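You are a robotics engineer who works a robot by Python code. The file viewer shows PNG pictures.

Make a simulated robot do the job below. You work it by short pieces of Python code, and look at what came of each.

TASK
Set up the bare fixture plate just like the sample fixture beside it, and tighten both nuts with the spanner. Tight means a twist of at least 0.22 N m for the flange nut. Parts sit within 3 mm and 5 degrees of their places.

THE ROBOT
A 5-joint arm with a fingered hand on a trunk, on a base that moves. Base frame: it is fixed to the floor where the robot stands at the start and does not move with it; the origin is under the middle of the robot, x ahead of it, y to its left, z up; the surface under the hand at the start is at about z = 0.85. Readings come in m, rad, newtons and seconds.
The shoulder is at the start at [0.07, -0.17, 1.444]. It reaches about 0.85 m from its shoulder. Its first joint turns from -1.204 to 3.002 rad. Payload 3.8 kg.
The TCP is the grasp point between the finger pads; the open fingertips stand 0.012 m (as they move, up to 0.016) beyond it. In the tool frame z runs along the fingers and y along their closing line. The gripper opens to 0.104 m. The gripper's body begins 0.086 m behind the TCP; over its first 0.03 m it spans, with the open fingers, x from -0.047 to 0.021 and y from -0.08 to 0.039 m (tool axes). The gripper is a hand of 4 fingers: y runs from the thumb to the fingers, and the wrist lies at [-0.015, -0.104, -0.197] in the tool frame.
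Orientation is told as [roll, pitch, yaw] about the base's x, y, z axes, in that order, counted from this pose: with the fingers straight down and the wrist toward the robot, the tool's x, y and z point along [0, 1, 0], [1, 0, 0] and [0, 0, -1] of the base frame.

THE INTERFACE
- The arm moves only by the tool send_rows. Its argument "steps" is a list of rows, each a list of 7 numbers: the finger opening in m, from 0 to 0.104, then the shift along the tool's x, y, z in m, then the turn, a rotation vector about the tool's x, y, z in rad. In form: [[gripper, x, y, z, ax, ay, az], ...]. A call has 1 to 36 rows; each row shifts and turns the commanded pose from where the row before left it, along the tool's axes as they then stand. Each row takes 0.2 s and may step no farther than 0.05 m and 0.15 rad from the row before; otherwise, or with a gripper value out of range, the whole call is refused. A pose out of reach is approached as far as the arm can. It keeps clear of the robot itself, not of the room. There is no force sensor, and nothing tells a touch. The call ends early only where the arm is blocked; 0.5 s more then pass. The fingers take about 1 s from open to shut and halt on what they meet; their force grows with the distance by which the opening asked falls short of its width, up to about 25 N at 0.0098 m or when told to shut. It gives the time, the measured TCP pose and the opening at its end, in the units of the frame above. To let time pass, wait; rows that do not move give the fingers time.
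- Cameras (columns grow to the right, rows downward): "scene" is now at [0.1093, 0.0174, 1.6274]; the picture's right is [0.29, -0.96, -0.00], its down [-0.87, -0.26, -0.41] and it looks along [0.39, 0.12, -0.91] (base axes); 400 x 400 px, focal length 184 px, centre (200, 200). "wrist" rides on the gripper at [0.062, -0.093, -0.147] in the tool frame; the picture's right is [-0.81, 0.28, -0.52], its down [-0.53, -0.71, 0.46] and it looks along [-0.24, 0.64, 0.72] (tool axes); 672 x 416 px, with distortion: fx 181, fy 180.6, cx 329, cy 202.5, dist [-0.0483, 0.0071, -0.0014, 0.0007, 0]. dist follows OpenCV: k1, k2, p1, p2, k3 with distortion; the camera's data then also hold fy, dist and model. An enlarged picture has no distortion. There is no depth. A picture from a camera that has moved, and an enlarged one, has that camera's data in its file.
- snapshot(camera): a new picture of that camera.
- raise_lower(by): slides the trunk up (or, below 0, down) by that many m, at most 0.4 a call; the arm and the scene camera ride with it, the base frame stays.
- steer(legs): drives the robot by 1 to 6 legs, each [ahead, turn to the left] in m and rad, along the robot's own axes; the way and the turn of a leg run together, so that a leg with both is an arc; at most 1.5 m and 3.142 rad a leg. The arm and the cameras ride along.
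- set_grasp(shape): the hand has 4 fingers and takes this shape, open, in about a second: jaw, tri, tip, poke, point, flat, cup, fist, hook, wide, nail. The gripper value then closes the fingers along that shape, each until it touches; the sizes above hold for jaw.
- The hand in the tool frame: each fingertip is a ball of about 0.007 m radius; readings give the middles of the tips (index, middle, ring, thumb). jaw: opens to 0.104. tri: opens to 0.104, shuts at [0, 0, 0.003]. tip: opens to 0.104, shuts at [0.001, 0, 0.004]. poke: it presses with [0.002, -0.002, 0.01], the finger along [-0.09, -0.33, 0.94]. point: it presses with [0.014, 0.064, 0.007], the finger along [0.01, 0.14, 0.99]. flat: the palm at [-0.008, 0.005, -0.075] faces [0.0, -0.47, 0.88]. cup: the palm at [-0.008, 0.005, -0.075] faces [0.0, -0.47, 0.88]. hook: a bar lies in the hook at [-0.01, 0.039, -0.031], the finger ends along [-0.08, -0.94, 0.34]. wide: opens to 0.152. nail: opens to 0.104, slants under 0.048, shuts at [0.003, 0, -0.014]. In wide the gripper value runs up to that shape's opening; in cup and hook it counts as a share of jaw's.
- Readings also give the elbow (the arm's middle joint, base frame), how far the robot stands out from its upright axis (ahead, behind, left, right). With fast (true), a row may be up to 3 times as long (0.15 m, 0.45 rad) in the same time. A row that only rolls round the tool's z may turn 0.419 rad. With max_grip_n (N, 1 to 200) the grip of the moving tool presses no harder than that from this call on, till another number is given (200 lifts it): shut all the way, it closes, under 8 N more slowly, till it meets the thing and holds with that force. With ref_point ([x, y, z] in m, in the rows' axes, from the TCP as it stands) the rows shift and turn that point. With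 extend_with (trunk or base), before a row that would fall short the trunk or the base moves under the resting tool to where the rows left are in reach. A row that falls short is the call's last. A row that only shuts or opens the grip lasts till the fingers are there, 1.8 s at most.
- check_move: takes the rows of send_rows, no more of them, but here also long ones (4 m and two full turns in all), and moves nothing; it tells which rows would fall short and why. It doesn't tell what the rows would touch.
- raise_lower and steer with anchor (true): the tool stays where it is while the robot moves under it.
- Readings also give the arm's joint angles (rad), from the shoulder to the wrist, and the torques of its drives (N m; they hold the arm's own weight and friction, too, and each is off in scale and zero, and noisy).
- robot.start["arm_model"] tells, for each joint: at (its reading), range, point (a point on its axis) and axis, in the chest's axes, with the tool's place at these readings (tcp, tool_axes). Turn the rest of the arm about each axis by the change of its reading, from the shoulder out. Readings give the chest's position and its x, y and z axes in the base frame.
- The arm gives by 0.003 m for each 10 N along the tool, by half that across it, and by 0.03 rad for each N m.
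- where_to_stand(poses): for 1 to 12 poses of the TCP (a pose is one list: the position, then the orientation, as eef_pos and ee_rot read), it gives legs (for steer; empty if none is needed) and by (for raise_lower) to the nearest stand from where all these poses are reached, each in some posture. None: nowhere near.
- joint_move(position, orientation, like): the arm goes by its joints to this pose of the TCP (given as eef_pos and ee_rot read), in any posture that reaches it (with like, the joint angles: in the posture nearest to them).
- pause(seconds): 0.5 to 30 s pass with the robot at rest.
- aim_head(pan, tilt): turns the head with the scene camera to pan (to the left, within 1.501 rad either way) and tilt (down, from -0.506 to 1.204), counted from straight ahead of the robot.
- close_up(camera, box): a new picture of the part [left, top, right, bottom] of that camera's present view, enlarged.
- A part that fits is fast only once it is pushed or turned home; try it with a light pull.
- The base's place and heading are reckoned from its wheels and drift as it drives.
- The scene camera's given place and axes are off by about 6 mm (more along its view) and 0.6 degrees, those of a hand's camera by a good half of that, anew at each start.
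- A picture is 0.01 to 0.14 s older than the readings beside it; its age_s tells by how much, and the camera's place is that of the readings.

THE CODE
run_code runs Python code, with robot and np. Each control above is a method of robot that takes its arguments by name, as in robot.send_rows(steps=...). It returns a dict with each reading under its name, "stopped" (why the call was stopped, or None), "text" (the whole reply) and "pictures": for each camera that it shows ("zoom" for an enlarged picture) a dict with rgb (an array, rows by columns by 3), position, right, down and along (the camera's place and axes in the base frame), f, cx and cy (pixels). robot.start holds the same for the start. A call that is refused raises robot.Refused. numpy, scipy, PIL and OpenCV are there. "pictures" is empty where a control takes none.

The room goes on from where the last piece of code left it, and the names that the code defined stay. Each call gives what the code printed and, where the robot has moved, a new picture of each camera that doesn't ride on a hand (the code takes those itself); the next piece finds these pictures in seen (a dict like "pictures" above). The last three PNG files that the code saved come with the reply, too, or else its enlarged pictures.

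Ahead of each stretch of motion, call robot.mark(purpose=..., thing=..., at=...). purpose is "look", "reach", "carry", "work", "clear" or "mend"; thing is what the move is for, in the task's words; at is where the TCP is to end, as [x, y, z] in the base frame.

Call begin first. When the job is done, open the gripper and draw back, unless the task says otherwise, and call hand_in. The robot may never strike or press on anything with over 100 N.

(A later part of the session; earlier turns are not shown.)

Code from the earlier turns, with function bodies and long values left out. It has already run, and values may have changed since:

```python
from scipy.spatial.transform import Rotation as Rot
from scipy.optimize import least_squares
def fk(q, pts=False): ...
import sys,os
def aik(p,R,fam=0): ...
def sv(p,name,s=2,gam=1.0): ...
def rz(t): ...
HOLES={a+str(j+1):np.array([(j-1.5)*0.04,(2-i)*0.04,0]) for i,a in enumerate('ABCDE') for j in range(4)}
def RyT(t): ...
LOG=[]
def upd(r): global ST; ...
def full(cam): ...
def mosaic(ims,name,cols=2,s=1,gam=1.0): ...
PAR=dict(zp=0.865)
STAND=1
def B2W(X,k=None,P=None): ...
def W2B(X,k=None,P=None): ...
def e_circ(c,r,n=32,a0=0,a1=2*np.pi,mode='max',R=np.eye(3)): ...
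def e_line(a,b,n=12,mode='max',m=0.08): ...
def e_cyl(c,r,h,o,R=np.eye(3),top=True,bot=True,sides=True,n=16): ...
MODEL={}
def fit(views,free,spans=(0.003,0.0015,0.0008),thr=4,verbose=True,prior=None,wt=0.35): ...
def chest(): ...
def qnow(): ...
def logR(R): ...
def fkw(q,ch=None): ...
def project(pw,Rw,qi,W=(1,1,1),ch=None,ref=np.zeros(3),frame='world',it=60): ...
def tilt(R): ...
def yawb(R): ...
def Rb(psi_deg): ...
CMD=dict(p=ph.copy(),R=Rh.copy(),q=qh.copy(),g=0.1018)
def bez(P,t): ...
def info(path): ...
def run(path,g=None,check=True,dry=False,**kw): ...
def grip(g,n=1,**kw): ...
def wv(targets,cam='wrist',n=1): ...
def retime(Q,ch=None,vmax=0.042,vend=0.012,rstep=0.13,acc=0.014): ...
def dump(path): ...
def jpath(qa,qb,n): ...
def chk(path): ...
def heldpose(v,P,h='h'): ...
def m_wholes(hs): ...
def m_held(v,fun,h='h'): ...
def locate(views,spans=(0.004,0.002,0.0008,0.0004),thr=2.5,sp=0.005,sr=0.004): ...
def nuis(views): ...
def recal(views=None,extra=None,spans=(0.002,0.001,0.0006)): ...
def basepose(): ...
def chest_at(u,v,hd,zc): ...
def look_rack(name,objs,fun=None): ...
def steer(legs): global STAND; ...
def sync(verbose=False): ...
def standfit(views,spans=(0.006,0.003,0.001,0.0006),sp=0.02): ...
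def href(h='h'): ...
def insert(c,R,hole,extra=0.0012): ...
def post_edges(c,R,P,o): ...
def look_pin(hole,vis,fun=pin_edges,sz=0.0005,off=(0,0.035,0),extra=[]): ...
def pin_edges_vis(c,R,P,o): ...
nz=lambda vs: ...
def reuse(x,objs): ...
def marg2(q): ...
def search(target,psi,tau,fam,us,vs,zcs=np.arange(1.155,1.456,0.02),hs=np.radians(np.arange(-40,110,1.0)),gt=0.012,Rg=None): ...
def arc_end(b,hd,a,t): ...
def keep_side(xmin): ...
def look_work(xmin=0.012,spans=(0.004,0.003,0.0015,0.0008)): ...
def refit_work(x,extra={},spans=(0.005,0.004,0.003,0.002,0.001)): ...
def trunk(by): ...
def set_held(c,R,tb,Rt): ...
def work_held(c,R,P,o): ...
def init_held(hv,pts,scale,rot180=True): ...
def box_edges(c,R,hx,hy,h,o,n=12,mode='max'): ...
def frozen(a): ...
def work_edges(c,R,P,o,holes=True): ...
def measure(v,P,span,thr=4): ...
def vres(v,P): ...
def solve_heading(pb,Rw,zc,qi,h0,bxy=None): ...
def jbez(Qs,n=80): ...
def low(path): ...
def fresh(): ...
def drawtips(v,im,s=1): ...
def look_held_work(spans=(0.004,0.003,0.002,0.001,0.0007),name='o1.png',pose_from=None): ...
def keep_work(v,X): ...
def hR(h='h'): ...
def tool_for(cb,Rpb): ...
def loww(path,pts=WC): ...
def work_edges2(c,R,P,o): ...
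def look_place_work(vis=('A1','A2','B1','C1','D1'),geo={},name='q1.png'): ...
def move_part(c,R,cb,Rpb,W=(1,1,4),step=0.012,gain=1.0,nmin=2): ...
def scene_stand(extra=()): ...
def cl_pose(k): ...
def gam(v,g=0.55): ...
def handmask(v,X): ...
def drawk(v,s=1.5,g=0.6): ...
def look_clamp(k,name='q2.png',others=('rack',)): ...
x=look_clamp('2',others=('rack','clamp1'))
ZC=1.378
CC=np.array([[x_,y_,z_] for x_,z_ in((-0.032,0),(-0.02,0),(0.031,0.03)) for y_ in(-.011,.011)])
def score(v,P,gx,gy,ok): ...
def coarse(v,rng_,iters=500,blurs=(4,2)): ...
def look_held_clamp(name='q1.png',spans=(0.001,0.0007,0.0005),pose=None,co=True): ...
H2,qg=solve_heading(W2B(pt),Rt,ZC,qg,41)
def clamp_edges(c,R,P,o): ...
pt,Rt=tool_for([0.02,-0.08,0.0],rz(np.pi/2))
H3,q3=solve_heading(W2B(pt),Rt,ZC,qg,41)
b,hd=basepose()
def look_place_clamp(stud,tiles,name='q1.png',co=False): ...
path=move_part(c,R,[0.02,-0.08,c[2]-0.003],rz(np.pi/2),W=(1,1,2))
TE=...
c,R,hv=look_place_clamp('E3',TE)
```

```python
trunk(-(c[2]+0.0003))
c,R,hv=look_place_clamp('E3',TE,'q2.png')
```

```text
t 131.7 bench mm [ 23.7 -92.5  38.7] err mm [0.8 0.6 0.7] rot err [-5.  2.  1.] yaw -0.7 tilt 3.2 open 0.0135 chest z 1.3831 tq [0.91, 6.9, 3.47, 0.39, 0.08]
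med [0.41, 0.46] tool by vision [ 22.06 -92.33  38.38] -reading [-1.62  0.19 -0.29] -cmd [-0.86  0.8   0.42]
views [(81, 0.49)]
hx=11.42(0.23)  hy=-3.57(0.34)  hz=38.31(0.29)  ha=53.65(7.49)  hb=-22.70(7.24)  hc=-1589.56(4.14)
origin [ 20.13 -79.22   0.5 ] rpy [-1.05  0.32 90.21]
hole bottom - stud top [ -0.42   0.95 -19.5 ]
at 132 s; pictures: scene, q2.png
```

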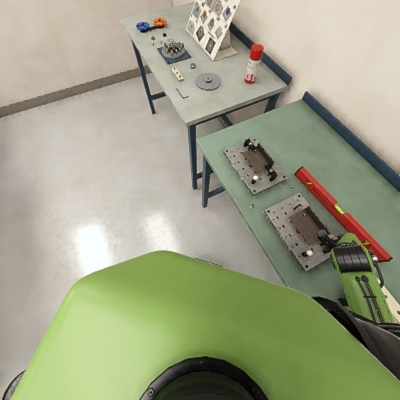

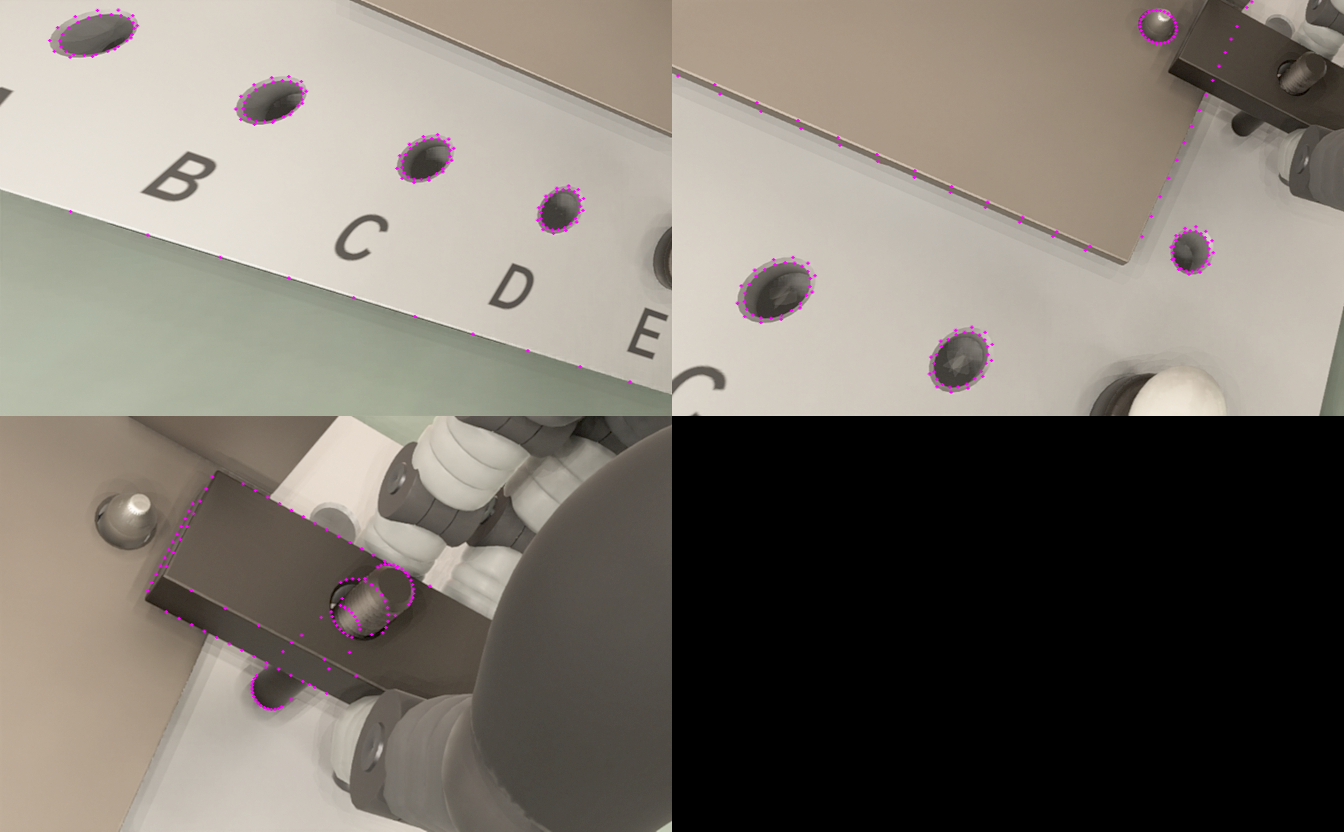

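```python
robot.mark(purpose='clear',thing='first clamp',at=(CMD['p']+[0,0,0.07]).round(3).tolist())
grip(0.04)
trunk(0.075)
PAR.update(cEu=0.02,cEv=-0.08,cEa=np.pi/2,cAu=0.02,cAv=0.08,cAa=-np.pi/2)
for k in 'EA': MODEL['clamp'+k]=(lambda k:lambda P,o:clamp_edges(np.array([P[f'c{k}u'],P[f'c{k}v'],0]),rz(P[f'c{k}a']),P,o))(k)
vs=wv(TE+[([0.02,-0.08,0.035],0.04,['clampE'])])
for v_ in vs: v_.keep=handmask
locate(vs[:2]);gam(vs[2]);fit(vs[2:],dict(cEu=.001,cEv=.001,cEa=.05),(0.0015,0.001,0.0005),thr=2.5);sv(drawk(vs[2],1.3),'q1.png',1)
b,hd=basepose();print(b,hd,ST['chest position'])
c,R=cl_pose('1');LP=c+R@[-0.019,0,0.038]
for tau in (-12,-15,-18,-20):
    Rg=Rb(90+np.degrees(PAR['c1a']))@RyT(np.radians(tau))
    s=search(LP,np.pi/2,np.radians(tau),0,[b[0]],[b[1]],zcs=np.array([ST['chest position'][2]]),hs=np.radians(np.arange(30,90,0.25)),gt=0.003);print(tau,s)
    q=project(B2W(LP),Rg,s[0][5] if s else [-1,1,1.4,0.4,0.3],(3,0.3,3),frame='tool');print('   without turn',q.round(2),np.degrees(logR(Rg.T@fkw(q)[1])).round(1))
```

```text
t 133.8 bench mm [ 23.3 -93.   39.6] err mm [0.4 0.1 1.6] rot err [-5.  2.  1.] yaw -0.7 tilt 3.2 open 0.0399 chest z 1.383 tq [1.77, 7.48, 3.77, 0.33, 0.04]
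tips [[9.0, 27.3, 3.5], [-9.3, 27.2, 3.6], [-25.1, -6.6, -55.2], [0.6, -28.0, 2.6]]
t 135.2 bench mm [ 22.  -93.6 112.4] err mm [-0.9 -0.7 -0.8] rot err [-2. -4. -3.] yaw -0.9 tilt 3.5 open 0.0399 chest z 1.4539 tq [0.93, 8.7, 4.1, 0.18, 0.08]
med [0.38, 0.47] tool by vision [ 22.23 -93.18 112.51] -reading [0.23 0.41 0.14] -cmd [-0.62 -0.25 -0.67]
views [(108, 1.27)]
cEu=19.76(0.03)  cEv=-79.49(0.04)  cEa=1578.45(1.60)
[-0.5054 -0.0887  0.5864] 46.90244578328148 [-0.1293, -0.1173, 1.4539]
-12 [(0.1, -0.505, -0.089, 55, 1.454, [-1.05, 1.02, 1.37, 0.44, 0.4])]
   without turn [-0.93  0.95  1.49  0.28  0.1 ] [  0.  -13.7   0.1]
-15 [(0.12, -0.505, -0.089, 53, 1.454, [-1.03, 1.01, 1.41, 0.39, 0.34])]
   without turn [-0.93  0.95  1.49  0.28  0.1 ] [  0.  -10.7   0.1]
-18 [(0.15, -0.505, -0.089, 51, 1.454, [-1.0, 1.0, 1.44, 0.35, 0.27])]
   without turn [-0.93  0.95  1.49  0.28  0.1 ] [ 0.  -7.7  0.1]
-20 [(0.17, -0.505, -0.089, 50, 1.454, [-0.99, 0.99, 1.46, 0.33, 0.23])]
   without turn [-0.93  0.95  1.49  0.28  0.1 ] [ 0.  -5.8  0. ]
at 135 s; pictures: scene, q1.png
```

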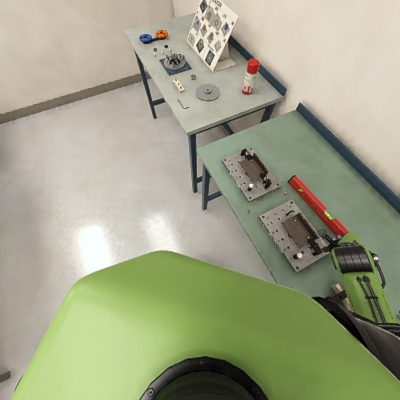

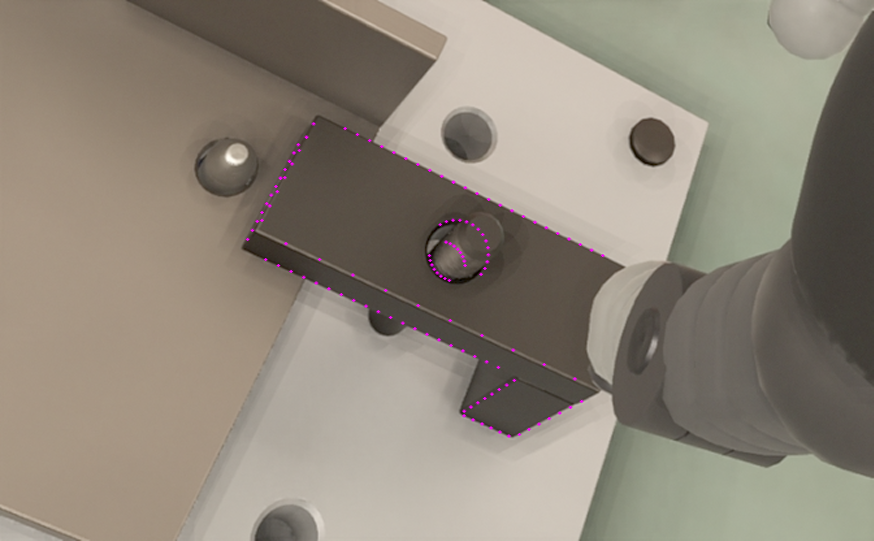

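```python
TAU=np.radians(-17);Rg=Rb(90+np.degrees(PAR['c1a']))@RyT(TAU)
LP=c+R@[-0.0178,0,0.0375]
H2,qg=solve_heading(LP,Rg,ST['chest position'][2],[-1,1,1.4,0.4,0.3],52);print(H2,qg)
ch=chest_at(b[0],b[1],H2,ST['chest position'][2])
qh=project(B2W(LP+[0,0,0.055]),Rg,qg,(3,0.5,3),ch,frame='tool');print(qh,np.degrees(logR(Rg.T@fkw(qh,ch)[1])))
qa=CMD['q'];qm=(qa+qh)/2;pm,Rm=fkw(qm);qm=project(pm+[0,0,0.03],Rm,qm,(1,1,1))
path=retime(jbez([qa,qm,qh]));info(path);low(path);print(chk(path+jpath(qh,qg,4)))
for q in [o[2] for o in path[::3]]+[qg]:
    p_,R_,Pj,_=fk(q,True);print(W2B(fkw(q,ch)[0]).round(3),'elbow',W2B(ch[0]+ch[1]@Pj[2]).round(3),'wrist',W2B(ch[0]+ch[1]@Pj[3]).round(3))
```

```text
52.23433701806995 [-1.013   1.0042  1.4197  0.3762  0.2936]
[-1.1853  1.3237  1.3945  0.6282  0.7656] [-0.3    21.2795 -0.2299]
rows 16 margin -0.03 maxtilt 5.8 end [-0.0456 -0.309   0.0718] yaw 85.3 tilt 4.3 q [-1.19  1.32  1.39  0.63  0.77]
lowest [98, 93, 87, 79, 71, 64, 58, 51, 46, 43, 42, 44, 48, 52, 56, 59]
(15, 'joint 1 at its end (1 is at the shoulder)')
[ 0.024 -0.05   0.111] elbow [-0.199 -0.342  0.347] wrist [-0.088 -0.084  0.302]
[ 0.036 -0.089  0.093] elbow [-0.179 -0.375  0.394] wrist [-0.074 -0.135  0.282]
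[ 0.033 -0.137  0.07 ] elbow [-0.151 -0.396  0.454] wrist [-0.053 -0.206  0.265]
[ 0.013 -0.186  0.057] elbow [-0.128 -0.397  0.496] wrist [-0.03  -0.273  0.259]
[-0.014 -0.238  0.061] elbow [-0.113 -0.392  0.52 ] wrist [-0.007 -0.337  0.262]
[-0.027 -0.265  0.072] elbow [-0.109 -0.391  0.528] wrist [ 0.004 -0.37   0.267]
[-0.027 -0.265  0.018] elbow [-0.187 -0.422  0.465] wrist [-0.07  -0.37   0.211]
at 135 s; pictures: scene
```

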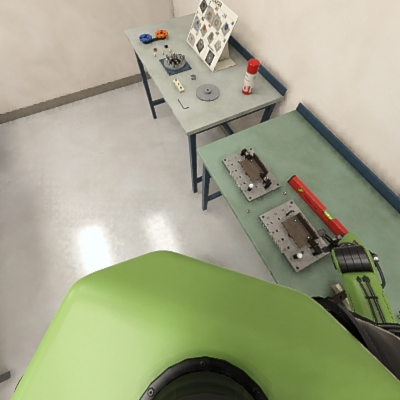

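```python
for zc in (1.454,1.445,1.435,1.425):
    print(zc,solve_heading(LP,Rg,zc,qg,52))
def hybrid(qa,qb,ctrl,ch=None,n=80,W=(1,1,1)):
    """TCP along a Bezier, hand turned as the joints' straight line would turn it"""
    P=[fkw(qa,ch)[0]]+[np.array(c_) for c_ in ctrl]+[fkw(qb,ch)[0]];Q=[]
    pts=np.array([bez(P,t) for t in np.linspace(0,1,n)]);L=np.r_[0,np.cumsum(np.linalg.norm(np.diff(pts,axis=0)[:,:2],axis=1))];L/=L[-1]
    for p_,s in zip(pts,L):
        qi=qa+(qb-qa)*s;Q.append(project(p_,fkw(qi,ch)[1],qi,W,ch,it=20))
    return Q
ZC=1.445;ZT=1.485
H2,qg=solve_heading(LP,Rg,ZC,qg,52);ch=chest_at(b[0],b[1],H2,ZT)
qa=CMD['q'];pa,pb=fkw(qa,ch)[0],fkw(qg,ch)[0]
Q=hybrid(qa,qg,[pa*0.5+pb*0.5+[0,0,0.0]],ch);path=retime(Q,ch);info(path);dump(path[::2]);low(path)
```

```text
1.454 (np.float64(52.25619929104327), array([-1.013 ,  1.0037,  1.4192,  0.3765,  0.2935]))
1.445 (np.float64(50.298961432831895), array([-1.0197,  1.0474,  1.4655,  0.3491,  0.3085]))
1.435 (np.float64(48.15123161636138), array([-1.0253,  1.0964,  1.5138,  0.3206,  0.3261]))
1.425 (np.float64(46.03609598498906), array([-1.0289,  1.1459,  1.559 ,  0.2942,  0.3447]))
rows 17 margin 0.12 maxtilt 17.0 end [-0.0274 -0.2653  0.0575] yaw 90.4 tilt 17.0 q [-1.02  1.05  1.47  0.35  0.31]
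[ 21.2 -65.7 142.5] yaw 4 tilt 3.3 [-0.45  0.73  2.06 -1.21  1.28]
[ 17.1 -82.3 135.5] yaw 11 tilt 3.3 [-0.53  0.79  2.05 -1.1   1.24]
[  10.4 -110.2  123.6] yaw 23 tilt 5.1 [-0.67  0.9   2.03 -0.9   1.18]
[   2.9 -141.   110.4] yaw 37 tilt 8.2 [-0.79  1.02  1.97 -0.7   1.1 ]
[  -4.5 -171.3   97.2] yaw 51 tilt 11.4 [-0.9   1.1   1.9  -0.5   0.99]
[ -11.7 -201.1   84.1] yaw 65 tilt 12.9 [-0.98  1.16  1.8  -0.26  0.83]
[ -18.5 -229.4   72. ] yaw 78 tilt 11.7 [-1.03  1.15  1.65  0.05  0.63]
[ -24.2 -252.6   62.6] yaw 87 tilt 14.3 [-1.02  1.09  1.52  0.27  0.42]
[ -27.4 -265.3   57.5] yaw 90 tilt 17.0 [-1.02  1.05  1.47  0.35  0.31]
lowest [130, 127, 122, 117, 111, 104, 97, 89, 81, 74, 67, 61, 56, 52, 48, 44, 43]
at 135 s; pictures: none, as the robot has not moved
```

```python
def solve_height(pb,Rw,qi,z0):
    c0,Rc=chest()
    def g(z):
        c_=np.r_[c0[:2],z[0]];q,g_,ok=aik(Rc.T@(B2W(pb)-c_),Rc.T@Rw,0);return [g_*100]
    z=least_squares(g,[z0]).x[0];return z,project(B2W(pb),Rw,qi,(1,1,1),(np.r_[c0[:2],z],Rc))
ZC,qg=solve_height(LP,Rg,qg,1.43);print(ZC,qg)
robot.mark(purpose='reach',thing='second clamp',at=B2W(LP).round(3).tolist())
trunk(ST['trunk travel left (down, up)'][1]-0.003)
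qa=CMD['q'];pa,pb=fkw(qa)[0],fkw(qg)[0]
path=retime(hybrid(qa,qg,[pa*0.5+pb*0.5]));info(path);low(path)
run(path,[0.044]*len(path))
x=look_clamp('1',others=());tb,Rt=x.toolb();print('to go',(LP-tb)*1e3,np.degrees(logR((rz(-PAR[f'sa{STAND}'])@Rg).T@Rt)))
```

```text
1.4291159799415212 [-1.0276  1.1255  1.5407  0.3048  0.337 ]
t 136.2 bench mm [ 23.6 -94.4 140. ] err mm [ 0.8 -1.5 -1.2] rot err [-3.  2. -2.] yaw -0.9 tilt 3.3 open 0.0399 chest z 1.4856 tq [1.41, 8.09, 4.17, 0.17, 0.1]
rows 17 margin 0.12 maxtilt 17.0 end [-0.0283 -0.2653  0.074 ] yaw 90.4 tilt 17.0 q [-1.03  1.13  1.54  0.3   0.34]
lowest [127, 125, 121, 117, 112, 107, 102, 96, 90, 84, 78, 73, 69, 66, 63, 60, 59]
t 140.4 bench mm [ -28.4 -264.1   73. ] err mm [-0.1  1.2 -1. ] rot err [3. 3. 2.] yaw 90.5 tilt 16.9 open 0.0435 chest z 1.4852 tq [-2.9, 7.74, 0.61, 0.43, 0.11]
med [0.75, 0.7] tool by vision [ -29.46 -265.02   71.85] -reading [-1.1  -0.91 -1.12] -cmd [-1.18  0.31 -2.13]
n 100
to go [  2.0369  -0.3097 -54.3543] [-0.0873 -0.0105 -0.2259]
at 140 s; pictures: scene, q2.png
```

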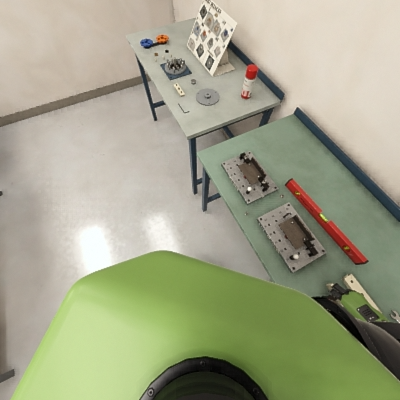

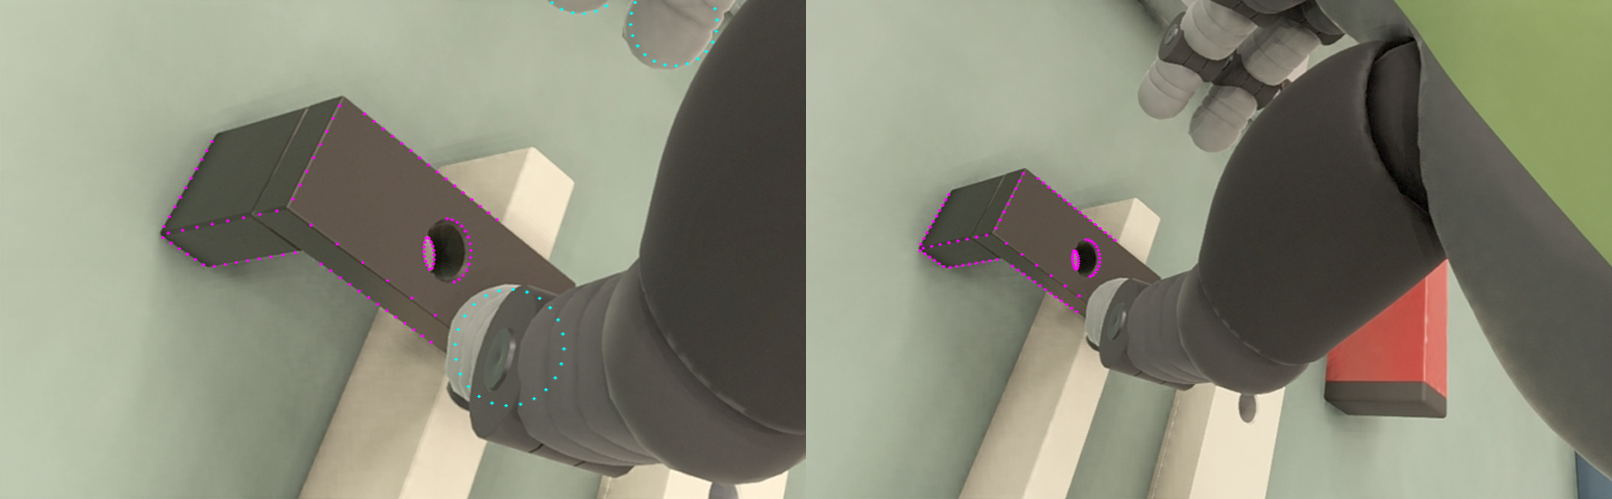

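```python
import inspect, time
robot.mark(purpose='reach',thing='second clamp',at=[float(v) for v in B2W(LP)])
trunk(-0.0545)
x=look_clamp('1',others=())
tb,Rt=x.toolb();c,R=cl_pose('1');print('to go',((LP-tb)*1e3).round(1));set_held(c,R,tb,Rt)
```

```text
t 141.7 bench mm [ -28.8 -264.8   19.1] err mm [-0.5  0.2  1.6] rot err [ 3. -1.  2.] yaw 90.6 tilt 17.0 open 0.0435 chest z 1.4315 tq [-2.91, 6.63, 0.24, 0.53, 0.05]
med [0.4, 0.6] tool by vision [ -29.66 -265.16   19.36] -reading [-0.83 -0.38  0.28] -cmd [-1.31 -0.18  1.86]
n 42
to go [ 2.2 -0.2 -1.9]
held [-7.7218 -0.3813 43.4797] [13.4426 13.1137 89.497 ]
at 142 s; pictures: scene, q2.png
```

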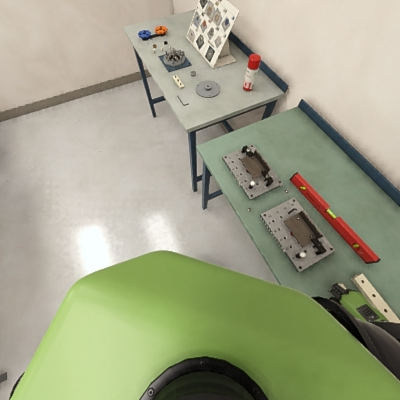

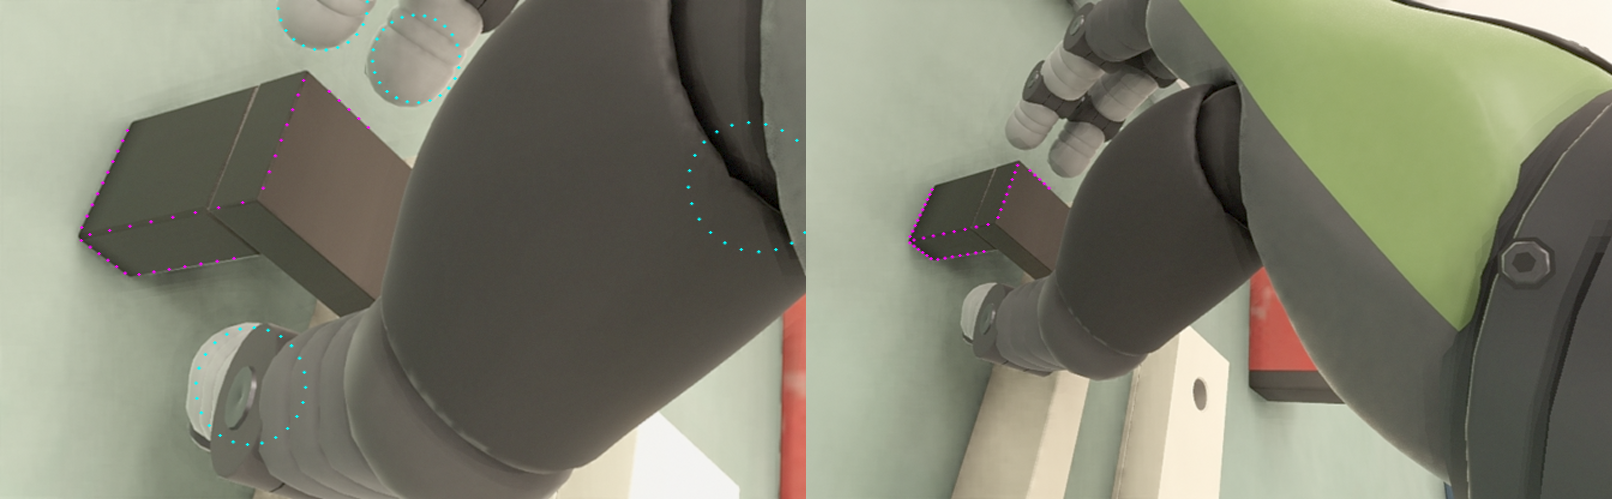

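```python
grip(0.0,max_grip_n=18)
fresh()
c,R,hv=look_held_clamp()
print({k:round(PAR[k],4) for k in ['hx','hy','hz','ha','hb','hc']}, ST['gripper'] if 'gripper' in ST else list(ST.keys()))
```

```text
t 144.2 bench mm [ -29.6 -265.3   18.6] err mm [-1.2 -0.3  1.1] rot err [ 3. -1. -0.] yaw 90.4 tilt 17.0 open 0.0176 chest z 1.4315 tq [-2.42, 7.33, 0.76, 0.55, 0.07]
tips [[8.8, 16.4, 3.5], [-8.8, 15.1, 3.9], [-24.7, -6.0, -64.3], [-0.1, -16.0, 2.1]]
t 144.7 bench mm [ -29.6 -265.3   18.6] err mm [-1.1 -0.3  1.1] rot err [ 3. -1. -0.] yaw 90.4 tilt 17.0 open 0.0176 chest z 1.4315 tq [-2.54, 7.31, 0.68, 0.61, 0.08]
views [(36, 0.38)]
hx=-8.38(0.12)  hy=-1.01(0.27)  hz=43.31(0.51)  ha=261.49(7.01)  hb=217.45(4.84)  hc=1589.75(6.82)
origin [  -8.64 -266.75  -20.63] rpy [-1.12  0.38 -1.57]
{'hx': -0.0084, 'hy': -0.001, 'hz': 0.0433, 'ha': 0.2615, 'hb': 0.2174, 'hc': 1.5897} ['stopped', 'time', 'eef_pos', 'ee_rot', 'opening', 'shape', 'fingertips', 'joint angles', 'joint torques', 'elbow', 'trunk travel left (down, up)', 'robot x, y, heading', 'stands out', 'chest position', 'chest axes', 'head pan, tilt']
at 145 s; pictures: scene, q1.png
```

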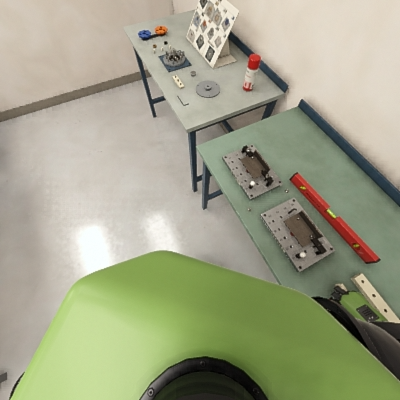

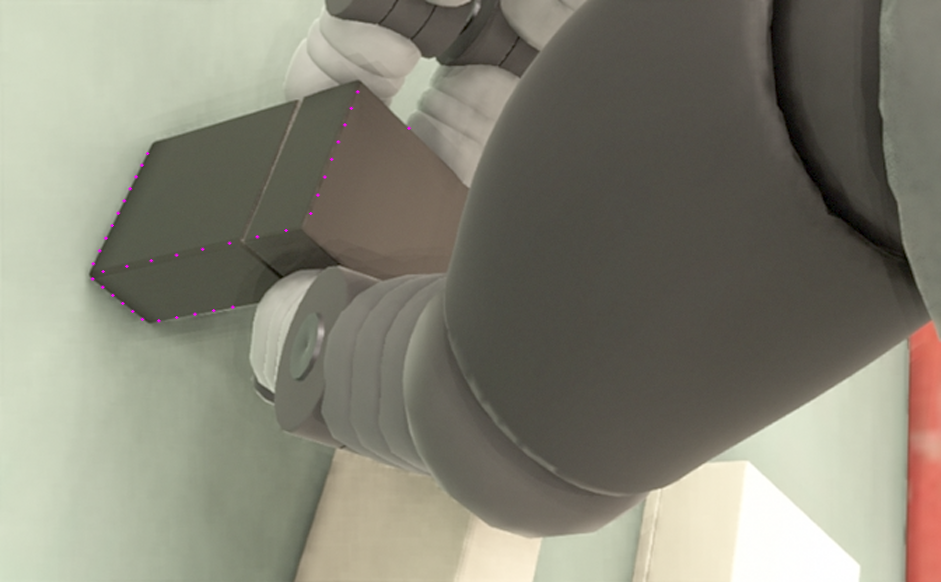

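```python
print(ST['trunk travel left (down, up)'], basepose(), qnow())
pT,RT=tool_for([0.02,0.08,0],rz(-np.pi/2))
print(W2B(pT),yawb(RT),tilt(RT))
for zc in (1.40,1.43,1.45):
  for bxy in ([-0.505,-0.089],[-0.47,-0.06],[-0.45,0.0]):
    try:
        h,q=solve_heading(W2B(pT),RT,zc,np.array([-0.36,0.69,1.7,-1.54,1.52]),80,bxy=np.array(bxy))
        print(zc,bxy,round(h,1),q[2].round(2) if isinstance(q,tuple) else np.round(q,2))
    except Exception as e: print(zc,bxy,e)
print(TE)
```

```text
[-0.883, 0.057] (array([-0.5062, -0.0886,  0.564 ]), np.float64(46.89714665182369)) [-1.028  1.122  1.539  0.309  0.333]
[0.0194 0.101  0.0388] 1.8661051224307492 17.477098826408977
1.4 [-0.505, -0.089] 79.5 [-0.3   0.72  1.83 -1.7   1.41]
1.4 [-0.47, -0.06] 80.8 [-0.45  0.73  1.97 -1.74  1.53]
1.4 [-0.45, 0.0] 79.8 [-0.66  0.79  2.09 -1.7   1.67]
1.43 [-0.505, -0.089] 82.3 [-0.34  0.72  1.74 -1.61  1.48]
1.43 [-0.47, -0.06] 84.1 [-0.5   0.72  1.88 -1.65  1.6 ]
1.43 [-0.45, 0.0] 84.5 [-0.73  0.77  1.99 -1.6   1.77]
1.45 [-0.505, -0.089] 84.4 [-0.37  0.71  1.68 -1.55  1.52]
1.45 [-0.47, -0.06] 86.6 [-0.53  0.71  1.81 -1.59  1.65]
1.45 [-0.45, 0.0] 88.0 [-0.77  0.75  1.92 -1.54  1.83]
[([-0.06, 0.0, 0], 0.06, [<function m_wholes.<locals>.<lambda> at 0x7fa47cf8cc20>, 'plate']), ([-0.02, -0.04, 0.015], 0.06, ['pwork', <function m_wholes.<locals>.<lambda> at 0x7fa47ced09a0>])]
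at 145 s; pictures: none, as the robot has not moved
```

```python
b0,h0=basepose()
ZF=1.412;aF=0.045;h=80
for it in range(4):
    bE,_=arc_end(b0,h0,aF,np.radians(h-h0))
    h,qF=solve_heading(W2B(pT),RT,ZF,np.array([-0.36,0.69,1.7,-1.54,1.52]),h,bxy=bE)
print(bE,h,qF,np.linalg.norm(HOLES['A3'][:2]-bE),np.linalg.norm(HOLES['E3'][:2]-bE))
chU=chest();chU=(chU[0]+[0,0,0.055],chU[1])
pa,pb_=fkw(CMD['q'],chU)[0],fkw(qF,chU)[0];print(W2B(pa),W2B(pb_))
Q=hybrid(CMD['q'],qF,[pa+(pb_-pa)*0.2+[0,0,0.02],pb_+(pa-pb_)*0.3+[0,0,0.0]],chU)
pth=retime(Q,chU);info(pth);loww(pth,CC);dump(pth)
```

```text
[-0.4862 -0.049 ] 79.59065451165112 [-0.448   0.7403  1.9063 -1.67    1.514 ] 0.5223562689981681 0.5071399905542917
[-0.0285 -0.265   0.0725] [ 0.0003 -0.2355  0.1133]
rows 21 margin 0.07 maxtilt 21.2 end [ 0.0003 -0.2355  0.1133] yaw -30.8 tilt 17.5 q [-0.45  0.74  1.91 -1.67  1.51]
part lowest [35, 37, 40, 42, 45, 48, 51, 53, 55, 57, 59, 61, 62, 64, 65, 67, 69, 71, 72, 73, 74] tilt [2, 4, 7, 10, 13, 14, 14, 13, 12, 10, 9, 7, 6, 5, 4, 3, 2, 1, 0, 0, 0]
[ -27.9 -264.5   74.6] yaw 89 tilt 16.4 [-1.03  1.13  1.55  0.27  0.37]
[ -27.  -263.5   77.4] yaw 87 tilt 14.5 [-1.04  1.17  1.58  0.23  0.44]
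[ -25.9 -262.4   80.4] yaw 84 tilt 13.2 [-1.06  1.21  1.63  0.14  0.54]
[ -24.7 -261.1   83.2] yaw 80 tilt 14.4 [-1.08  1.25  1.69  0.    0.64]
[ -23.5 -259.7   86. ] yaw 74 tilt 17.6 [-1.08  1.27  1.77 -0.18  0.73]
[ -22.1 -258.2   89. ] yaw 67 tilt 19.9 [-1.07  1.25  1.82 -0.33  0.8 ]
[ -20.5 -256.6   91.9] yaw 59 tilt 20.9 [-1.04  1.23  1.86 -0.45  0.88]
[ -18.9 -255.    94.4] yaw 52 tilt 21.2 [-1.01  1.2   1.89 -0.56  0.95]
[ -17.2 -253.4   96.5] yaw 44 tilt 21.0 [-0.98  1.16  1.92 -0.66  1.02]
[ -15.5 -251.7   98.4] yaw 37 tilt 20.6 [-0.94  1.12  1.94 -0.75  1.08]
[ -13.8 -250.   100.1] yaw 30 tilt 20.2 [-0.9   1.08  1.96 -0.85  1.13]
[ -12.1 -248.3  101.6] yaw 22 tilt 19.8 [-0.86  1.03  1.97 -0.95  1.18]
[ -10.4 -246.5  103. ] yaw 15 tilt 19.5 [-0.8   0.98  1.98 -1.06  1.22]
[  -8.7 -244.8  104.4] yaw 7 tilt 19.2 [-0.75  0.93  1.98 -1.16  1.26]
[  -7.  -243.   105.8] yaw 0 tilt 18.9 [-0.69  0.89  1.98 -1.27  1.3 ]
[  -5.3 -241.3  107.2] yaw -7 tilt 18.6 [-0.63  0.84  1.97 -1.37  1.34]
[  -3.6 -239.5  108.8] yaw -15 tilt 18.3 [-0.57  0.81  1.95 -1.47  1.39]
[  -2.1 -238.   110.3] yaw -21 tilt 18.0 [-0.53  0.78  1.94 -1.55  1.44]
[  -1.  -236.8  111.7] yaw -26 tilt 17.7 [-0.49  0.76  1.92 -1.61  1.47]
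[  -0.2 -236.   112.7] yaw -29 tilt 17.6 [-0.46  0.75  1.91 -1.65  1.5 ]
[   0.3 -235.5  113.3] yaw -31 tilt 17.5 [-0.45  0.74  1.91 -1.67  1.51]
at 145 s; pictures: none, as the robot has not moved
```

```python
robot.mark(purpose='carry',thing='second clamp',at=[float(v) for v in pT])
trunk(0.055)
pa,pb_=fkw(CMD['q'])[0],fkw(qF)[0]
Q=hybrid(CMD['q'],qF,[pa+(pb_-pa)*0.2+[0,0,0.02],pb_+(pa-pb_)*0.3])
pth=retime(Q);info(pth);loww(pth,CC)
run(pth)
if not ST['stopped']:
    steer([[aF,float(np.radians(h-h0))]])
    s_=scene_stand()
    print(basepose())
    TA=[([-0.06,0.08,0],0.06,[m_wholes(['A1','A2','B1','C1']),'plate']),([-0.02,0.04,0.015],0.06,['pwork',m_wholes(['A2','B1'])])]
    sv(full('wrist').rgb if hasattr(full('wrist'),'rgb') else full('wrist'),'w.png',2) if False else None
```

```text
t 145.8 bench mm [ -29.5 -265.2   74. ] err mm [-0.9 -0.1  0.8] rot err [1. 1. 4.] yaw 90.7 tilt 16.9 open 0.0174 chest z 1.4867 tq [-1.91, 7.14, 0.82, 0.5, 0.04]
rows 21 margin 0.07 maxtilt 21.2 end [-0.001  -0.2357  0.1135] yaw -30.8 tilt 17.5 q [-0.45  0.74  1.91 -1.67  1.51]
part lowest [36, 38, 41, 43, 46, 49, 51, 54, 56, 58, 60, 61, 63, 64, 66, 67, 69, 71, 72, 73, 74] tilt [2, 4, 7, 10, 13, 14, 14, 13, 12, 10, 9, 7, 6, 5, 4, 3, 2, 1, 0, 0, 0]
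t 147.1 bench mm [ -25.5 -262.7   79.3] err mm [-24.5 -27.  -34.3] rot err [ -20.  153. 1988.] yaw 84.1 tilt 13.4 open 0.0167 chest z 1.4869 tq [-1.17, 6.65, 0.34, 0.54, 0.03]
cmd vs model [ 5.4 -1.7 -2.5] q diff [ 0.006 -0.006 -0.003  0.001 -0.005] fit 0.5
base (array([-0.4867, -0.0493,  0.6185]), np.float64(79.45126606782055))
t 149.3 bench mm [11.7 64.1 79.4] err mm [-0.2  1.3 -0.2] rot err [1. 2. 1.] yaw 116.7 tilt 13.0 open 0.017 chest z 1.486 tq [-0.85, 6.8, 0.5, 0.53, 0.04]
stand change [-0.4  0.4  0.1] med [0.75, 0.79] {'s80': [0.0, -0.0, -0.1, -0.0, 0.2, -0.1]}
(array([-0.4865, -0.0498,  0.6185]), np.float64(79.44811760017843))
at 149 s; pictures: scene, 631_zoom.png, 632_zoom.png
```

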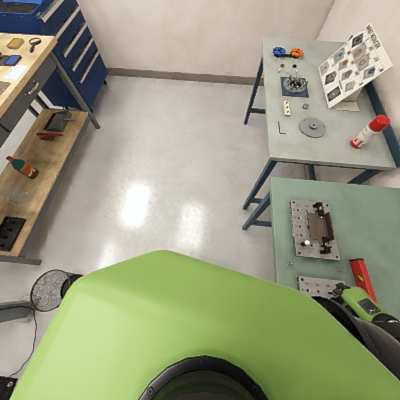

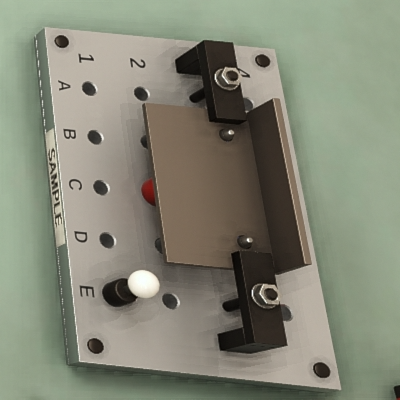

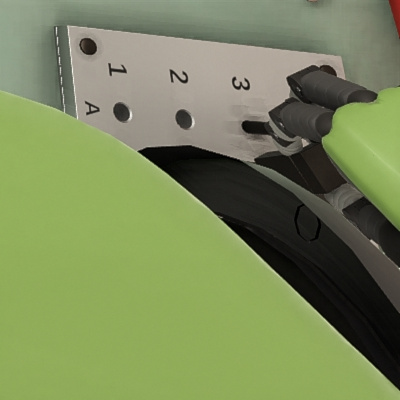

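```python
c,R,hv=look_place_clamp('A3',TA,co=True)
```

```text
med [0.39, 0.7] tool by vision [11.02 62.48 79.35] -reading [-0.9  -1.08 -0.03] -cmd [-1.12  0.27 -0.23]
views [(31, 0.32)]
hx=-6.77(0.13)  hy=-0.77(0.28)  hz=43.27(0.57)  ha=284.62(6.18)  hb=259.38(4.51)  hc=1545.93(7.88)
origin [26.94 65.91 38.68] rpy [-5.47  7.64 25.92]
hole bottom - stud top [ 9.26 -9.78 18.28]
at 149 s; pictures: q1.png
```

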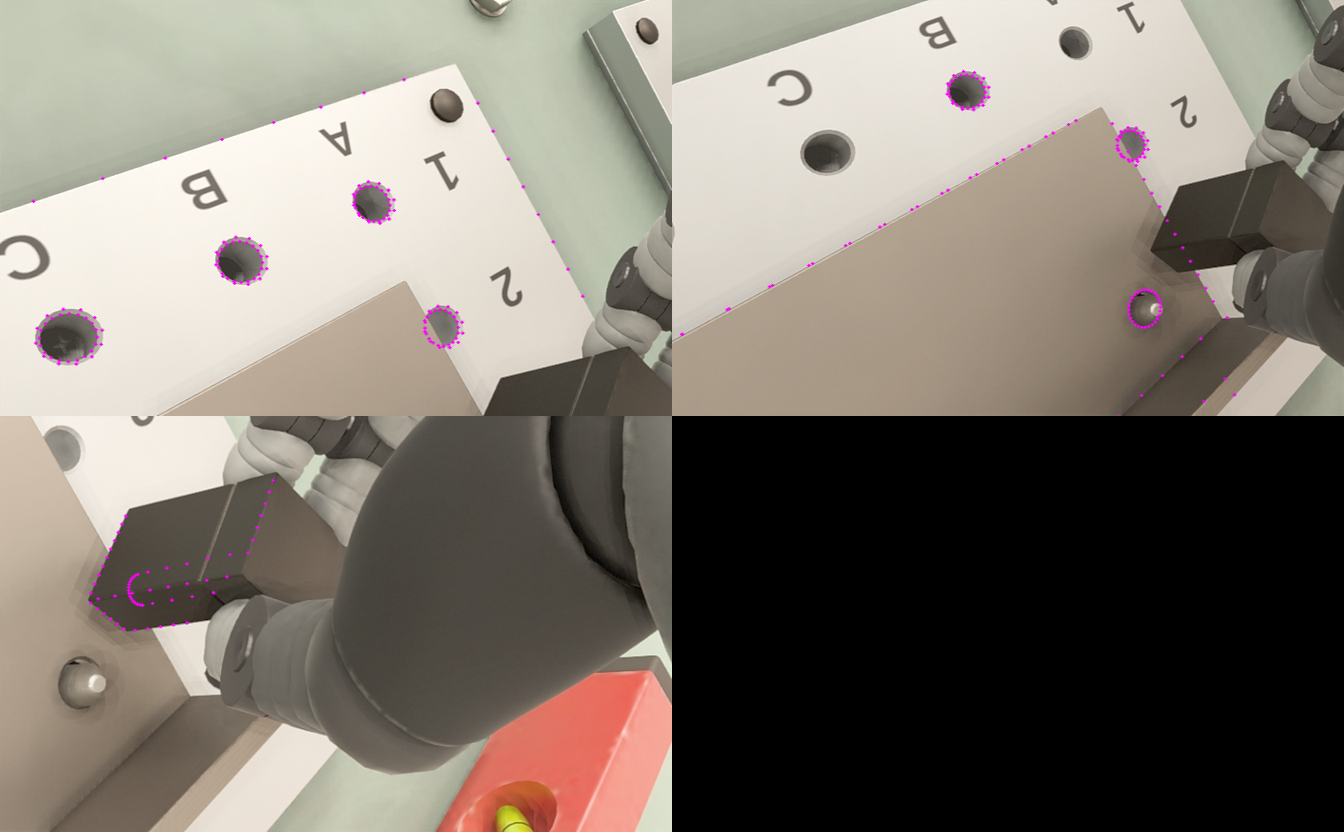

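```python
f=full('wrist');
print([k for k in PAR if not k.startswith('s')])
vs=wv([([0.02,-0.08,0.03],0.06,['clampE','studE']),([-0.05,-0.07,0.02],0.07,['plate',m_wholes(['C1','D1','B1']),'pwork'])])
mosaic([drawk(v_,1.2) for v_ in vs],'q1.png',2)
```

```text
['zp', 'wrist0', 'wrist1', 'wrist2', 'wrist3', 'wrist4', 'wrist5', 'rh', 'pl', 'pw', 'rackz', 'pinr', 'pinh', 'ballr', 'ballh', 'postr', 'posth', 'clz', 'clr', 'pin1u', 'pin1v', 'ballu', 'ballv', 'redu', 'redv', 'pin2u', 'pin2v', 'racku', 'rackv', 'racka', 'rackl', 'rackw', 'ns0_0', 'ns0_1', 'ns0_2', 'ns0_3', 'ns0_4', 'ns0_5', 'nw0_0', 'nw0_1', 'nw0_2', 'nw0_3', 'nw0_4', 'nw0_5', 'ns1_0', 'ns1_1', 'ns1_2', 'ns1_3', 'ns1_4', 'ns1_5', 'nw1_0', 'nw1_1', 'nw1_2', 'nw1_3', 'nw1_4', 'nw1_5', 'nw3_0', 'nw3_1', 'nw3_2', 'nw3_3', 'nw3_4', 'nw3_5', 'nw4_0', 'nw4_1', 'nw4_2', 'nw4_3', 'nw4_4', 'nw4_5', 'nw5_0', 'nw5_1', 'nw5_2', 'nw5_3', 'nw5_4', 'nw5_5', 'nw6_0', 'nw6_1', 'nw6_2', 'nw6_3', 'nw6_4', 'nw6_5', 'nw7_0', 'nw7_1', 'nw7_2', 'nw7_3', 'nw7_4', 'nw7_5', 'nw8_0', 'nw8_1', 'nw8_2', 'nw8_3', 'nw8_4', 'nw8_5', 'rho', 'rhi', 'zhi', 'tipr', 'tiph', 'hx', 'hy', 'hz', 'ha', 'hb', 'hc', 'nw9_0', 'nw9_1', 'nw9_2', 'nw9_3', 'nw9_4', 'nw9_5', 'nw10_0', 'nw10_1', 'nw10_2', 'nw10_3', 'nw10_4', 'nw10_5', 'nw11_0', 'nw11_1', 'nw11_2', 'nw11_3', 'nw11_4', 'nw11_5', 'ns12_0', 'ns12_1', 'ns12_2', 'ns12_3', 'ns12_4', 'ns12_5', 'nw13_0', 'nw13_1', 'nw13_2', 'nw13_3', 'nw13_4', 'nw13_5', 'nw14_0', 'nw14_1', 'nw14_2', 'nw14_3', 'nw14_4', 'nw14_5', 'nw15_0', 'nw15_1', 'nw15_2', 'nw15_3', 'nw15_4', 'nw15_5', 'nw16_0', 'nw16_1', 'nw16_2', 'nw16_3', 'nw16_4', 'nw16_5', 'nw17_0', 'nw17_1', 'nw17_2', 'nw17_3', 'nw17_4', 'nw17_5', 'ns18_0', 'ns18_1', 'ns18_2', 'ns18_3', 'ns18_4', 'ns18_5', 'nw19_0', 'nw19_1', 'nw19_2', 'nw19_3', 'nw19_4', 'nw19_5',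 'nw20_0', 'nw20_1', 'nw20_2', 'nw20_3', 'nw20_4', 'nw20_5', 'nw21_0', 'nw21_1', 'nw21_2', 'nw21_3', 'nw21_4', 'nw21_5', 'nw22_0', 'nw22_1', 'nw22_2', 'nw22_3', 'nw22_4', 'nw22_5', 'nw23_0', 'nw23_1', 'nw23_2', 'nw23_3', 'nw23_4', 'nw23_5', 'nw24_0', 'nw24_1', 'nw24_2', 'nw24_3', 'nw24_4', 'nw24_5', 'nw25_0', 'nw25_1', 'nw25_2', 'nw25_3', 'nw25_4', 'nw25_5', 'wL', 'wF', 'wB', 'wI', 'wT', 'wH', 'whr', 'whd', 'wu', 'wv', 'wa', 'zb', 'cN', 'cH', 'cW', 'cT', 'cU', 'cL', 'chr', 'c1u', 'c1v', 'c1a', 'c2u', 'c2v', 'c2a', 'ns26_0', 'ns26_1', 'ns26_2', 'ns26_3', 'ns26_4', 'ns26_5', 'nw27_0', 'nw27_1', 'nw27_2', 'nw27_3', 'nw27_4', 'nw27_5', 'nw28_0', 'nw28_1', 'nw28_2', 'nw28_3', 'nw28_4', 'nw28_5', 'nw29_0', 'nw29_1', 'nw29_2', 'nw29_3', 'nw29_4', 'nw29_5', 'nw30_0', 'nw30_1', 'nw30_2', 'nw30_3', 'nw30_4', 'nw30_5', 'ns31_0', 'ns31_1', 'ns31_2', 'ns31_3', 'ns31_4', 'ns31_5', 'nw32_0', 'nw32_1', 'nw32_2', 'nw32_3', 'nw32_4', 'nw32_5', 'ns33_0', 'ns33_1', 'ns33_2', 'ns33_3', 'ns33_4', 'ns33_5', 'nw34_0', 'nw34_1', 'nw34_2', 'nw34_3', 'nw34_4', 'nw34_5', 'ns35_0', 'ns35_1', 'ns35_2', 'ns35_3', 'ns35_4', 'ns35_5', 'nw36_0', 'nw36_1', 'nw36_2', 'nw36_3', 'nw36_4', 'nw36_5', 'nw37_0', 'nw37_1', 'nw37_2', 'nw37_3', 'nw37_4', 'nw37_5', 'nw38_0', 'nw38_1', 'nw38_2', 'nw38_3', 'nw38_4', 'nw38_5', 'lu', 'lv', 'la', 'lL', 'lW', 'lH', 'ns39_0', 'ns39_1', 'ns39_2', 'ns39_3', 'ns39_4', 'ns39_5', 'nw40_0', 'nw40_1', 'nw40_2', 'nw40_3', 'nw40_4', 'nw40_5', 'nw41_0', 'nw41_1', 'nw41_2', 'nw41_3', 'nw41_4', 'nw41_5', 'ns42_0', 'ns42_1', 'ns42_2', 'ns42_3', 'ns42_4', 'ns42_5', 'ns43_0', 'ns43_1', 'ns43_2', 'ns43_3', 'ns43_4', 'ns43_5', 'ns44_0', 'ns44_1', 'ns44_2', 'ns44_3', 'ns44_4', 'ns44_5', 'nw45_0', 'nw45_1', 'nw45_2', 'nw45_3', 'nw45_4', 'nw45_5', 'ns46_0', 'ns46_1', 'ns46_2', 'ns46_3', 'ns46_4',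 'ns46_5', 'nw47_0', 'nw47_1', 'nw47_2', 'nw47_3', 'nw47_4', 'nw47_5', 'nw48_0', 'nw48_1', 'nw48_2', 'nw48_3', 'nw48_4', 'nw48_5', 'nw49_0', 'nw49_1', 'nw49_2', 'nw49_3', 'nw49_4', 'nw49_5', 'nw50_0', 'nw50_1', 'nw50_2', 'nw50_3', 'nw50_4', 'nw50_5', 'nw51_0', 'nw51_1', 'nw51_2', 'nw51_3', 'nw51_4', 'nw51_5', 'ns52_0', 'ns52_1', 'ns52_2', 'ns52_3', 'ns52_4', 'ns52_5', 'who', 'nw53_0', 'nw53_1', 'nw53_2', 'nw53_3', 'nw53_4', 'nw53_5', 'nw54_0', 'nw54_1', 'nw54_2', 'nw54_3', 'nw54_4', 'nw54_5', 'nw55_0', 'nw55_1', 'nw55_2', 'nw55_3', 'nw55_4', 'nw55_5', 'nw56_0', 'nw56_1', 'nw56_2', 'nw56_3', 'nw56_4', 'nw56_5', 'nw57_0', 'nw57_1', 'nw57_2', 'nw57_3', 'nw57_4', 'nw57_5', 'pwu', 'pwv', 'pwz', 'pwa', 'pwr', 'pwp', 'nw58_0', 'nw58_1', 'nw58_2', 'nw58_3', 'nw58_4', 'nw58_5', 'ns59_0', 'ns59_1', 'ns59_2', 'ns59_3', 'ns59_4', 'ns59_5', 'nw60_0', 'nw60_1', 'nw60_2', 'nw60_3', 'nw60_4', 'nw60_5', 'nw61_0', 'nw61_1', 'nw61_2', 'nw61_3', 'nw61_4', 'nw61_5', 'cho', 'nw62_0', 'nw62_1', 'nw62_2', 'nw62_3', 'nw62_4', 'nw62_5', 'nw63_0', 'nw63_1', 'nw63_2', 'nw63_3', 'nw63_4', 'nw63_5', 'nw64_0', 'nw64_1', 'nw64_2', 'nw64_3', 'nw64_4', 'nw64_5', 'nw65_0', 'nw65_1', 'nw65_2', 'nw65_3', 'nw65_4', 'nw65_5', 'nw66_0', 'nw66_1', 'nw66_2', 'nw66_3', 'nw66_4', 'nw66_5', 'czl', 'ns67_0', 'ns67_1', 'ns67_2', 'ns67_3', 'ns67_4', 'ns67_5', 'nw68_0', 'nw68_1', 'nw68_2', 'nw68_3', 'nw68_4', 'nw68_5', 'nw69_0', 'nw69_1', 'nw69_2', 'nw69_3', 'nw69_4', 'nw69_5', 'nw70_0', 'nw70_1', 'nw70_2', 'nw70_3', 'nw70_4', 'nw70_5', 'nw71_0', 'nw71_1', 'nw71_2', 'nw71_3', 'nw71_4', 'nw71_5', 'nw72_0', 'nw72_1', 'nw72_2', 'nw72_3', 'nw72_4', 'nw72_5', 'nw73_0', 'nw73_1', 'nw73_2', 'nw73_3', 'nw73_4', 'nw73_5', 'cEu', 'cEv', 'cEa', 'cAu', 'cAv', 'cAa', 'nw74_0', 'nw74_1', 'nw74_2', 'nw74_3', 'nw74_4', 'nw74_5', 'nw75_0',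 'nw75_1', 'nw75_2', 'nw75_3', 'nw75_4', 'nw75_5', 'nw76_0', 'nw76_1', 'nw76_2', 'nw76_3', 'nw76_4', 'nw76_5', 'nw77_0', 'nw77_1', 'nw77_2', 'nw77_3', 'nw77_4', 'nw77_5', 'nw78_0', 'nw78_1', 'nw78_2', 'nw78_3', 'nw78_4', 'nw78_5', 'nw79_0', 'nw79_1', 'nw79_2', 'nw79_3', 'nw79_4', 'nw79_5', 'ns80_0', 'ns80_1', 'ns80_2', 'ns80_3', 'ns80_4', 'ns80_5', 'nw81_0', 'nw81_1', 'nw81_2', 'nw81_3', 'nw81_4', 'nw81_5', 'nw82_0', 'nw82_1', 'nw82_2', 'nw82_3', 'nw82_4', 'nw82_5']
at 149 s; pictures: q1.png
```

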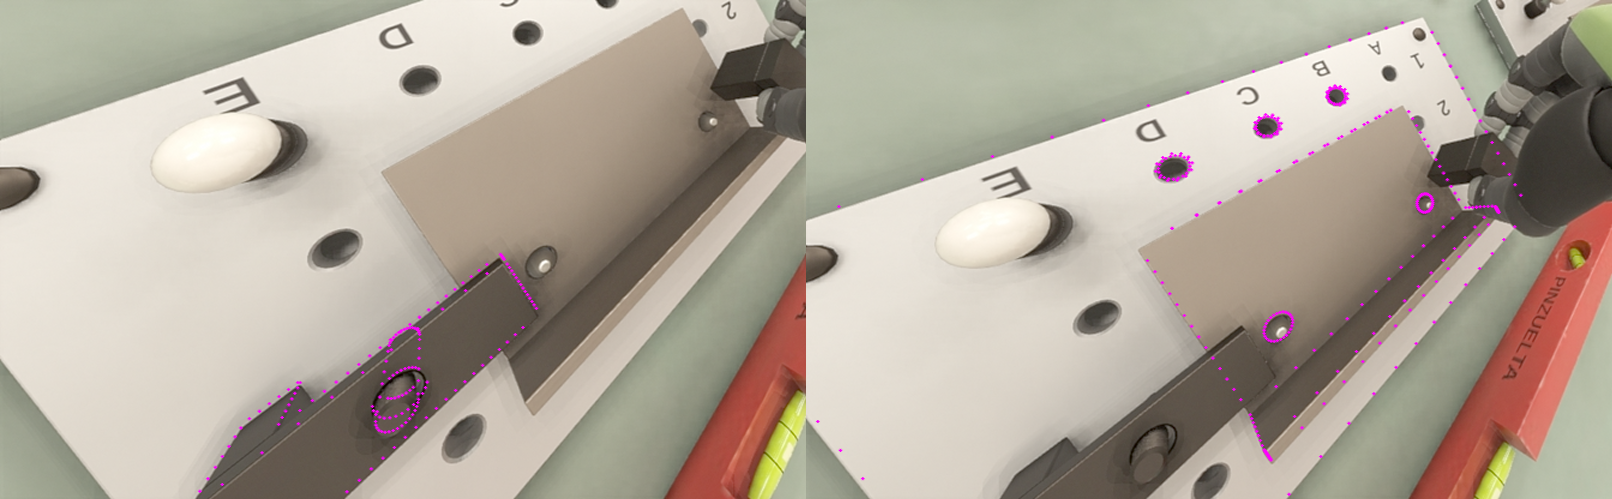

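```python
print({k:PAR[k] for k in ['cEu','cEv','cEa']})
old={k:PAR[k] for k in ['cEu','cEv','cEa']}
vs=wv([([-0.05,0.04,0.0],0.07,['plate',m_wholes(['A1','C1','D1','B1']),'pwork']),([-0.03,-0.07,0.0],0.06,[m_wholes(['D1','E2','E4']),'pwork']),([0.02,-0.07,0.03],0.04,['clampE'])])
for v_ in vs: v_.keep=handmask
locate(vs[:2]);fit([vs[2]],dict(cEu=.002,cEv=.002,cEa=.05),(0.002,0.001,0.0006),thr=2.5)
mosaic([drawk(v_,1) for v_ in vs],'q1.png',2)
for L_ in LOG[-5:]: print(L_['time'],L_['stopped'],np.round(L_['joint angles'],3))
```

```text
{'cEu': 0.019762668978796787, 'cEv': -0.07949348782203759, 'cEa': 1.5784536573139754}
med [0.61, 0.7] tool by vision [11.35 61.62 79.4 ] -reading [-0.57 -1.93  0.02] -cmd [-0.78 -0.58 -0.18]
views [(95, 1.07)]
cEu=19.56(0.03)  cEv=-79.46(0.04)  cEa=1577.57(1.60)
144.2 None [-1.028  1.122  0.     1.539  0.     0.309  0.333]
144.7 None [-1.028  1.122  0.     1.539  0.     0.309  0.333]
145.8 None [-1.03   1.124  0.     1.541  0.     0.309  0.335]
147.1 None [-1.063  1.206  0.     1.627  0.     0.141  0.534]
149.3 None [-1.068  1.213  0.     1.627  0.     0.143  0.541]
at 149 s; pictures: q1.png
```

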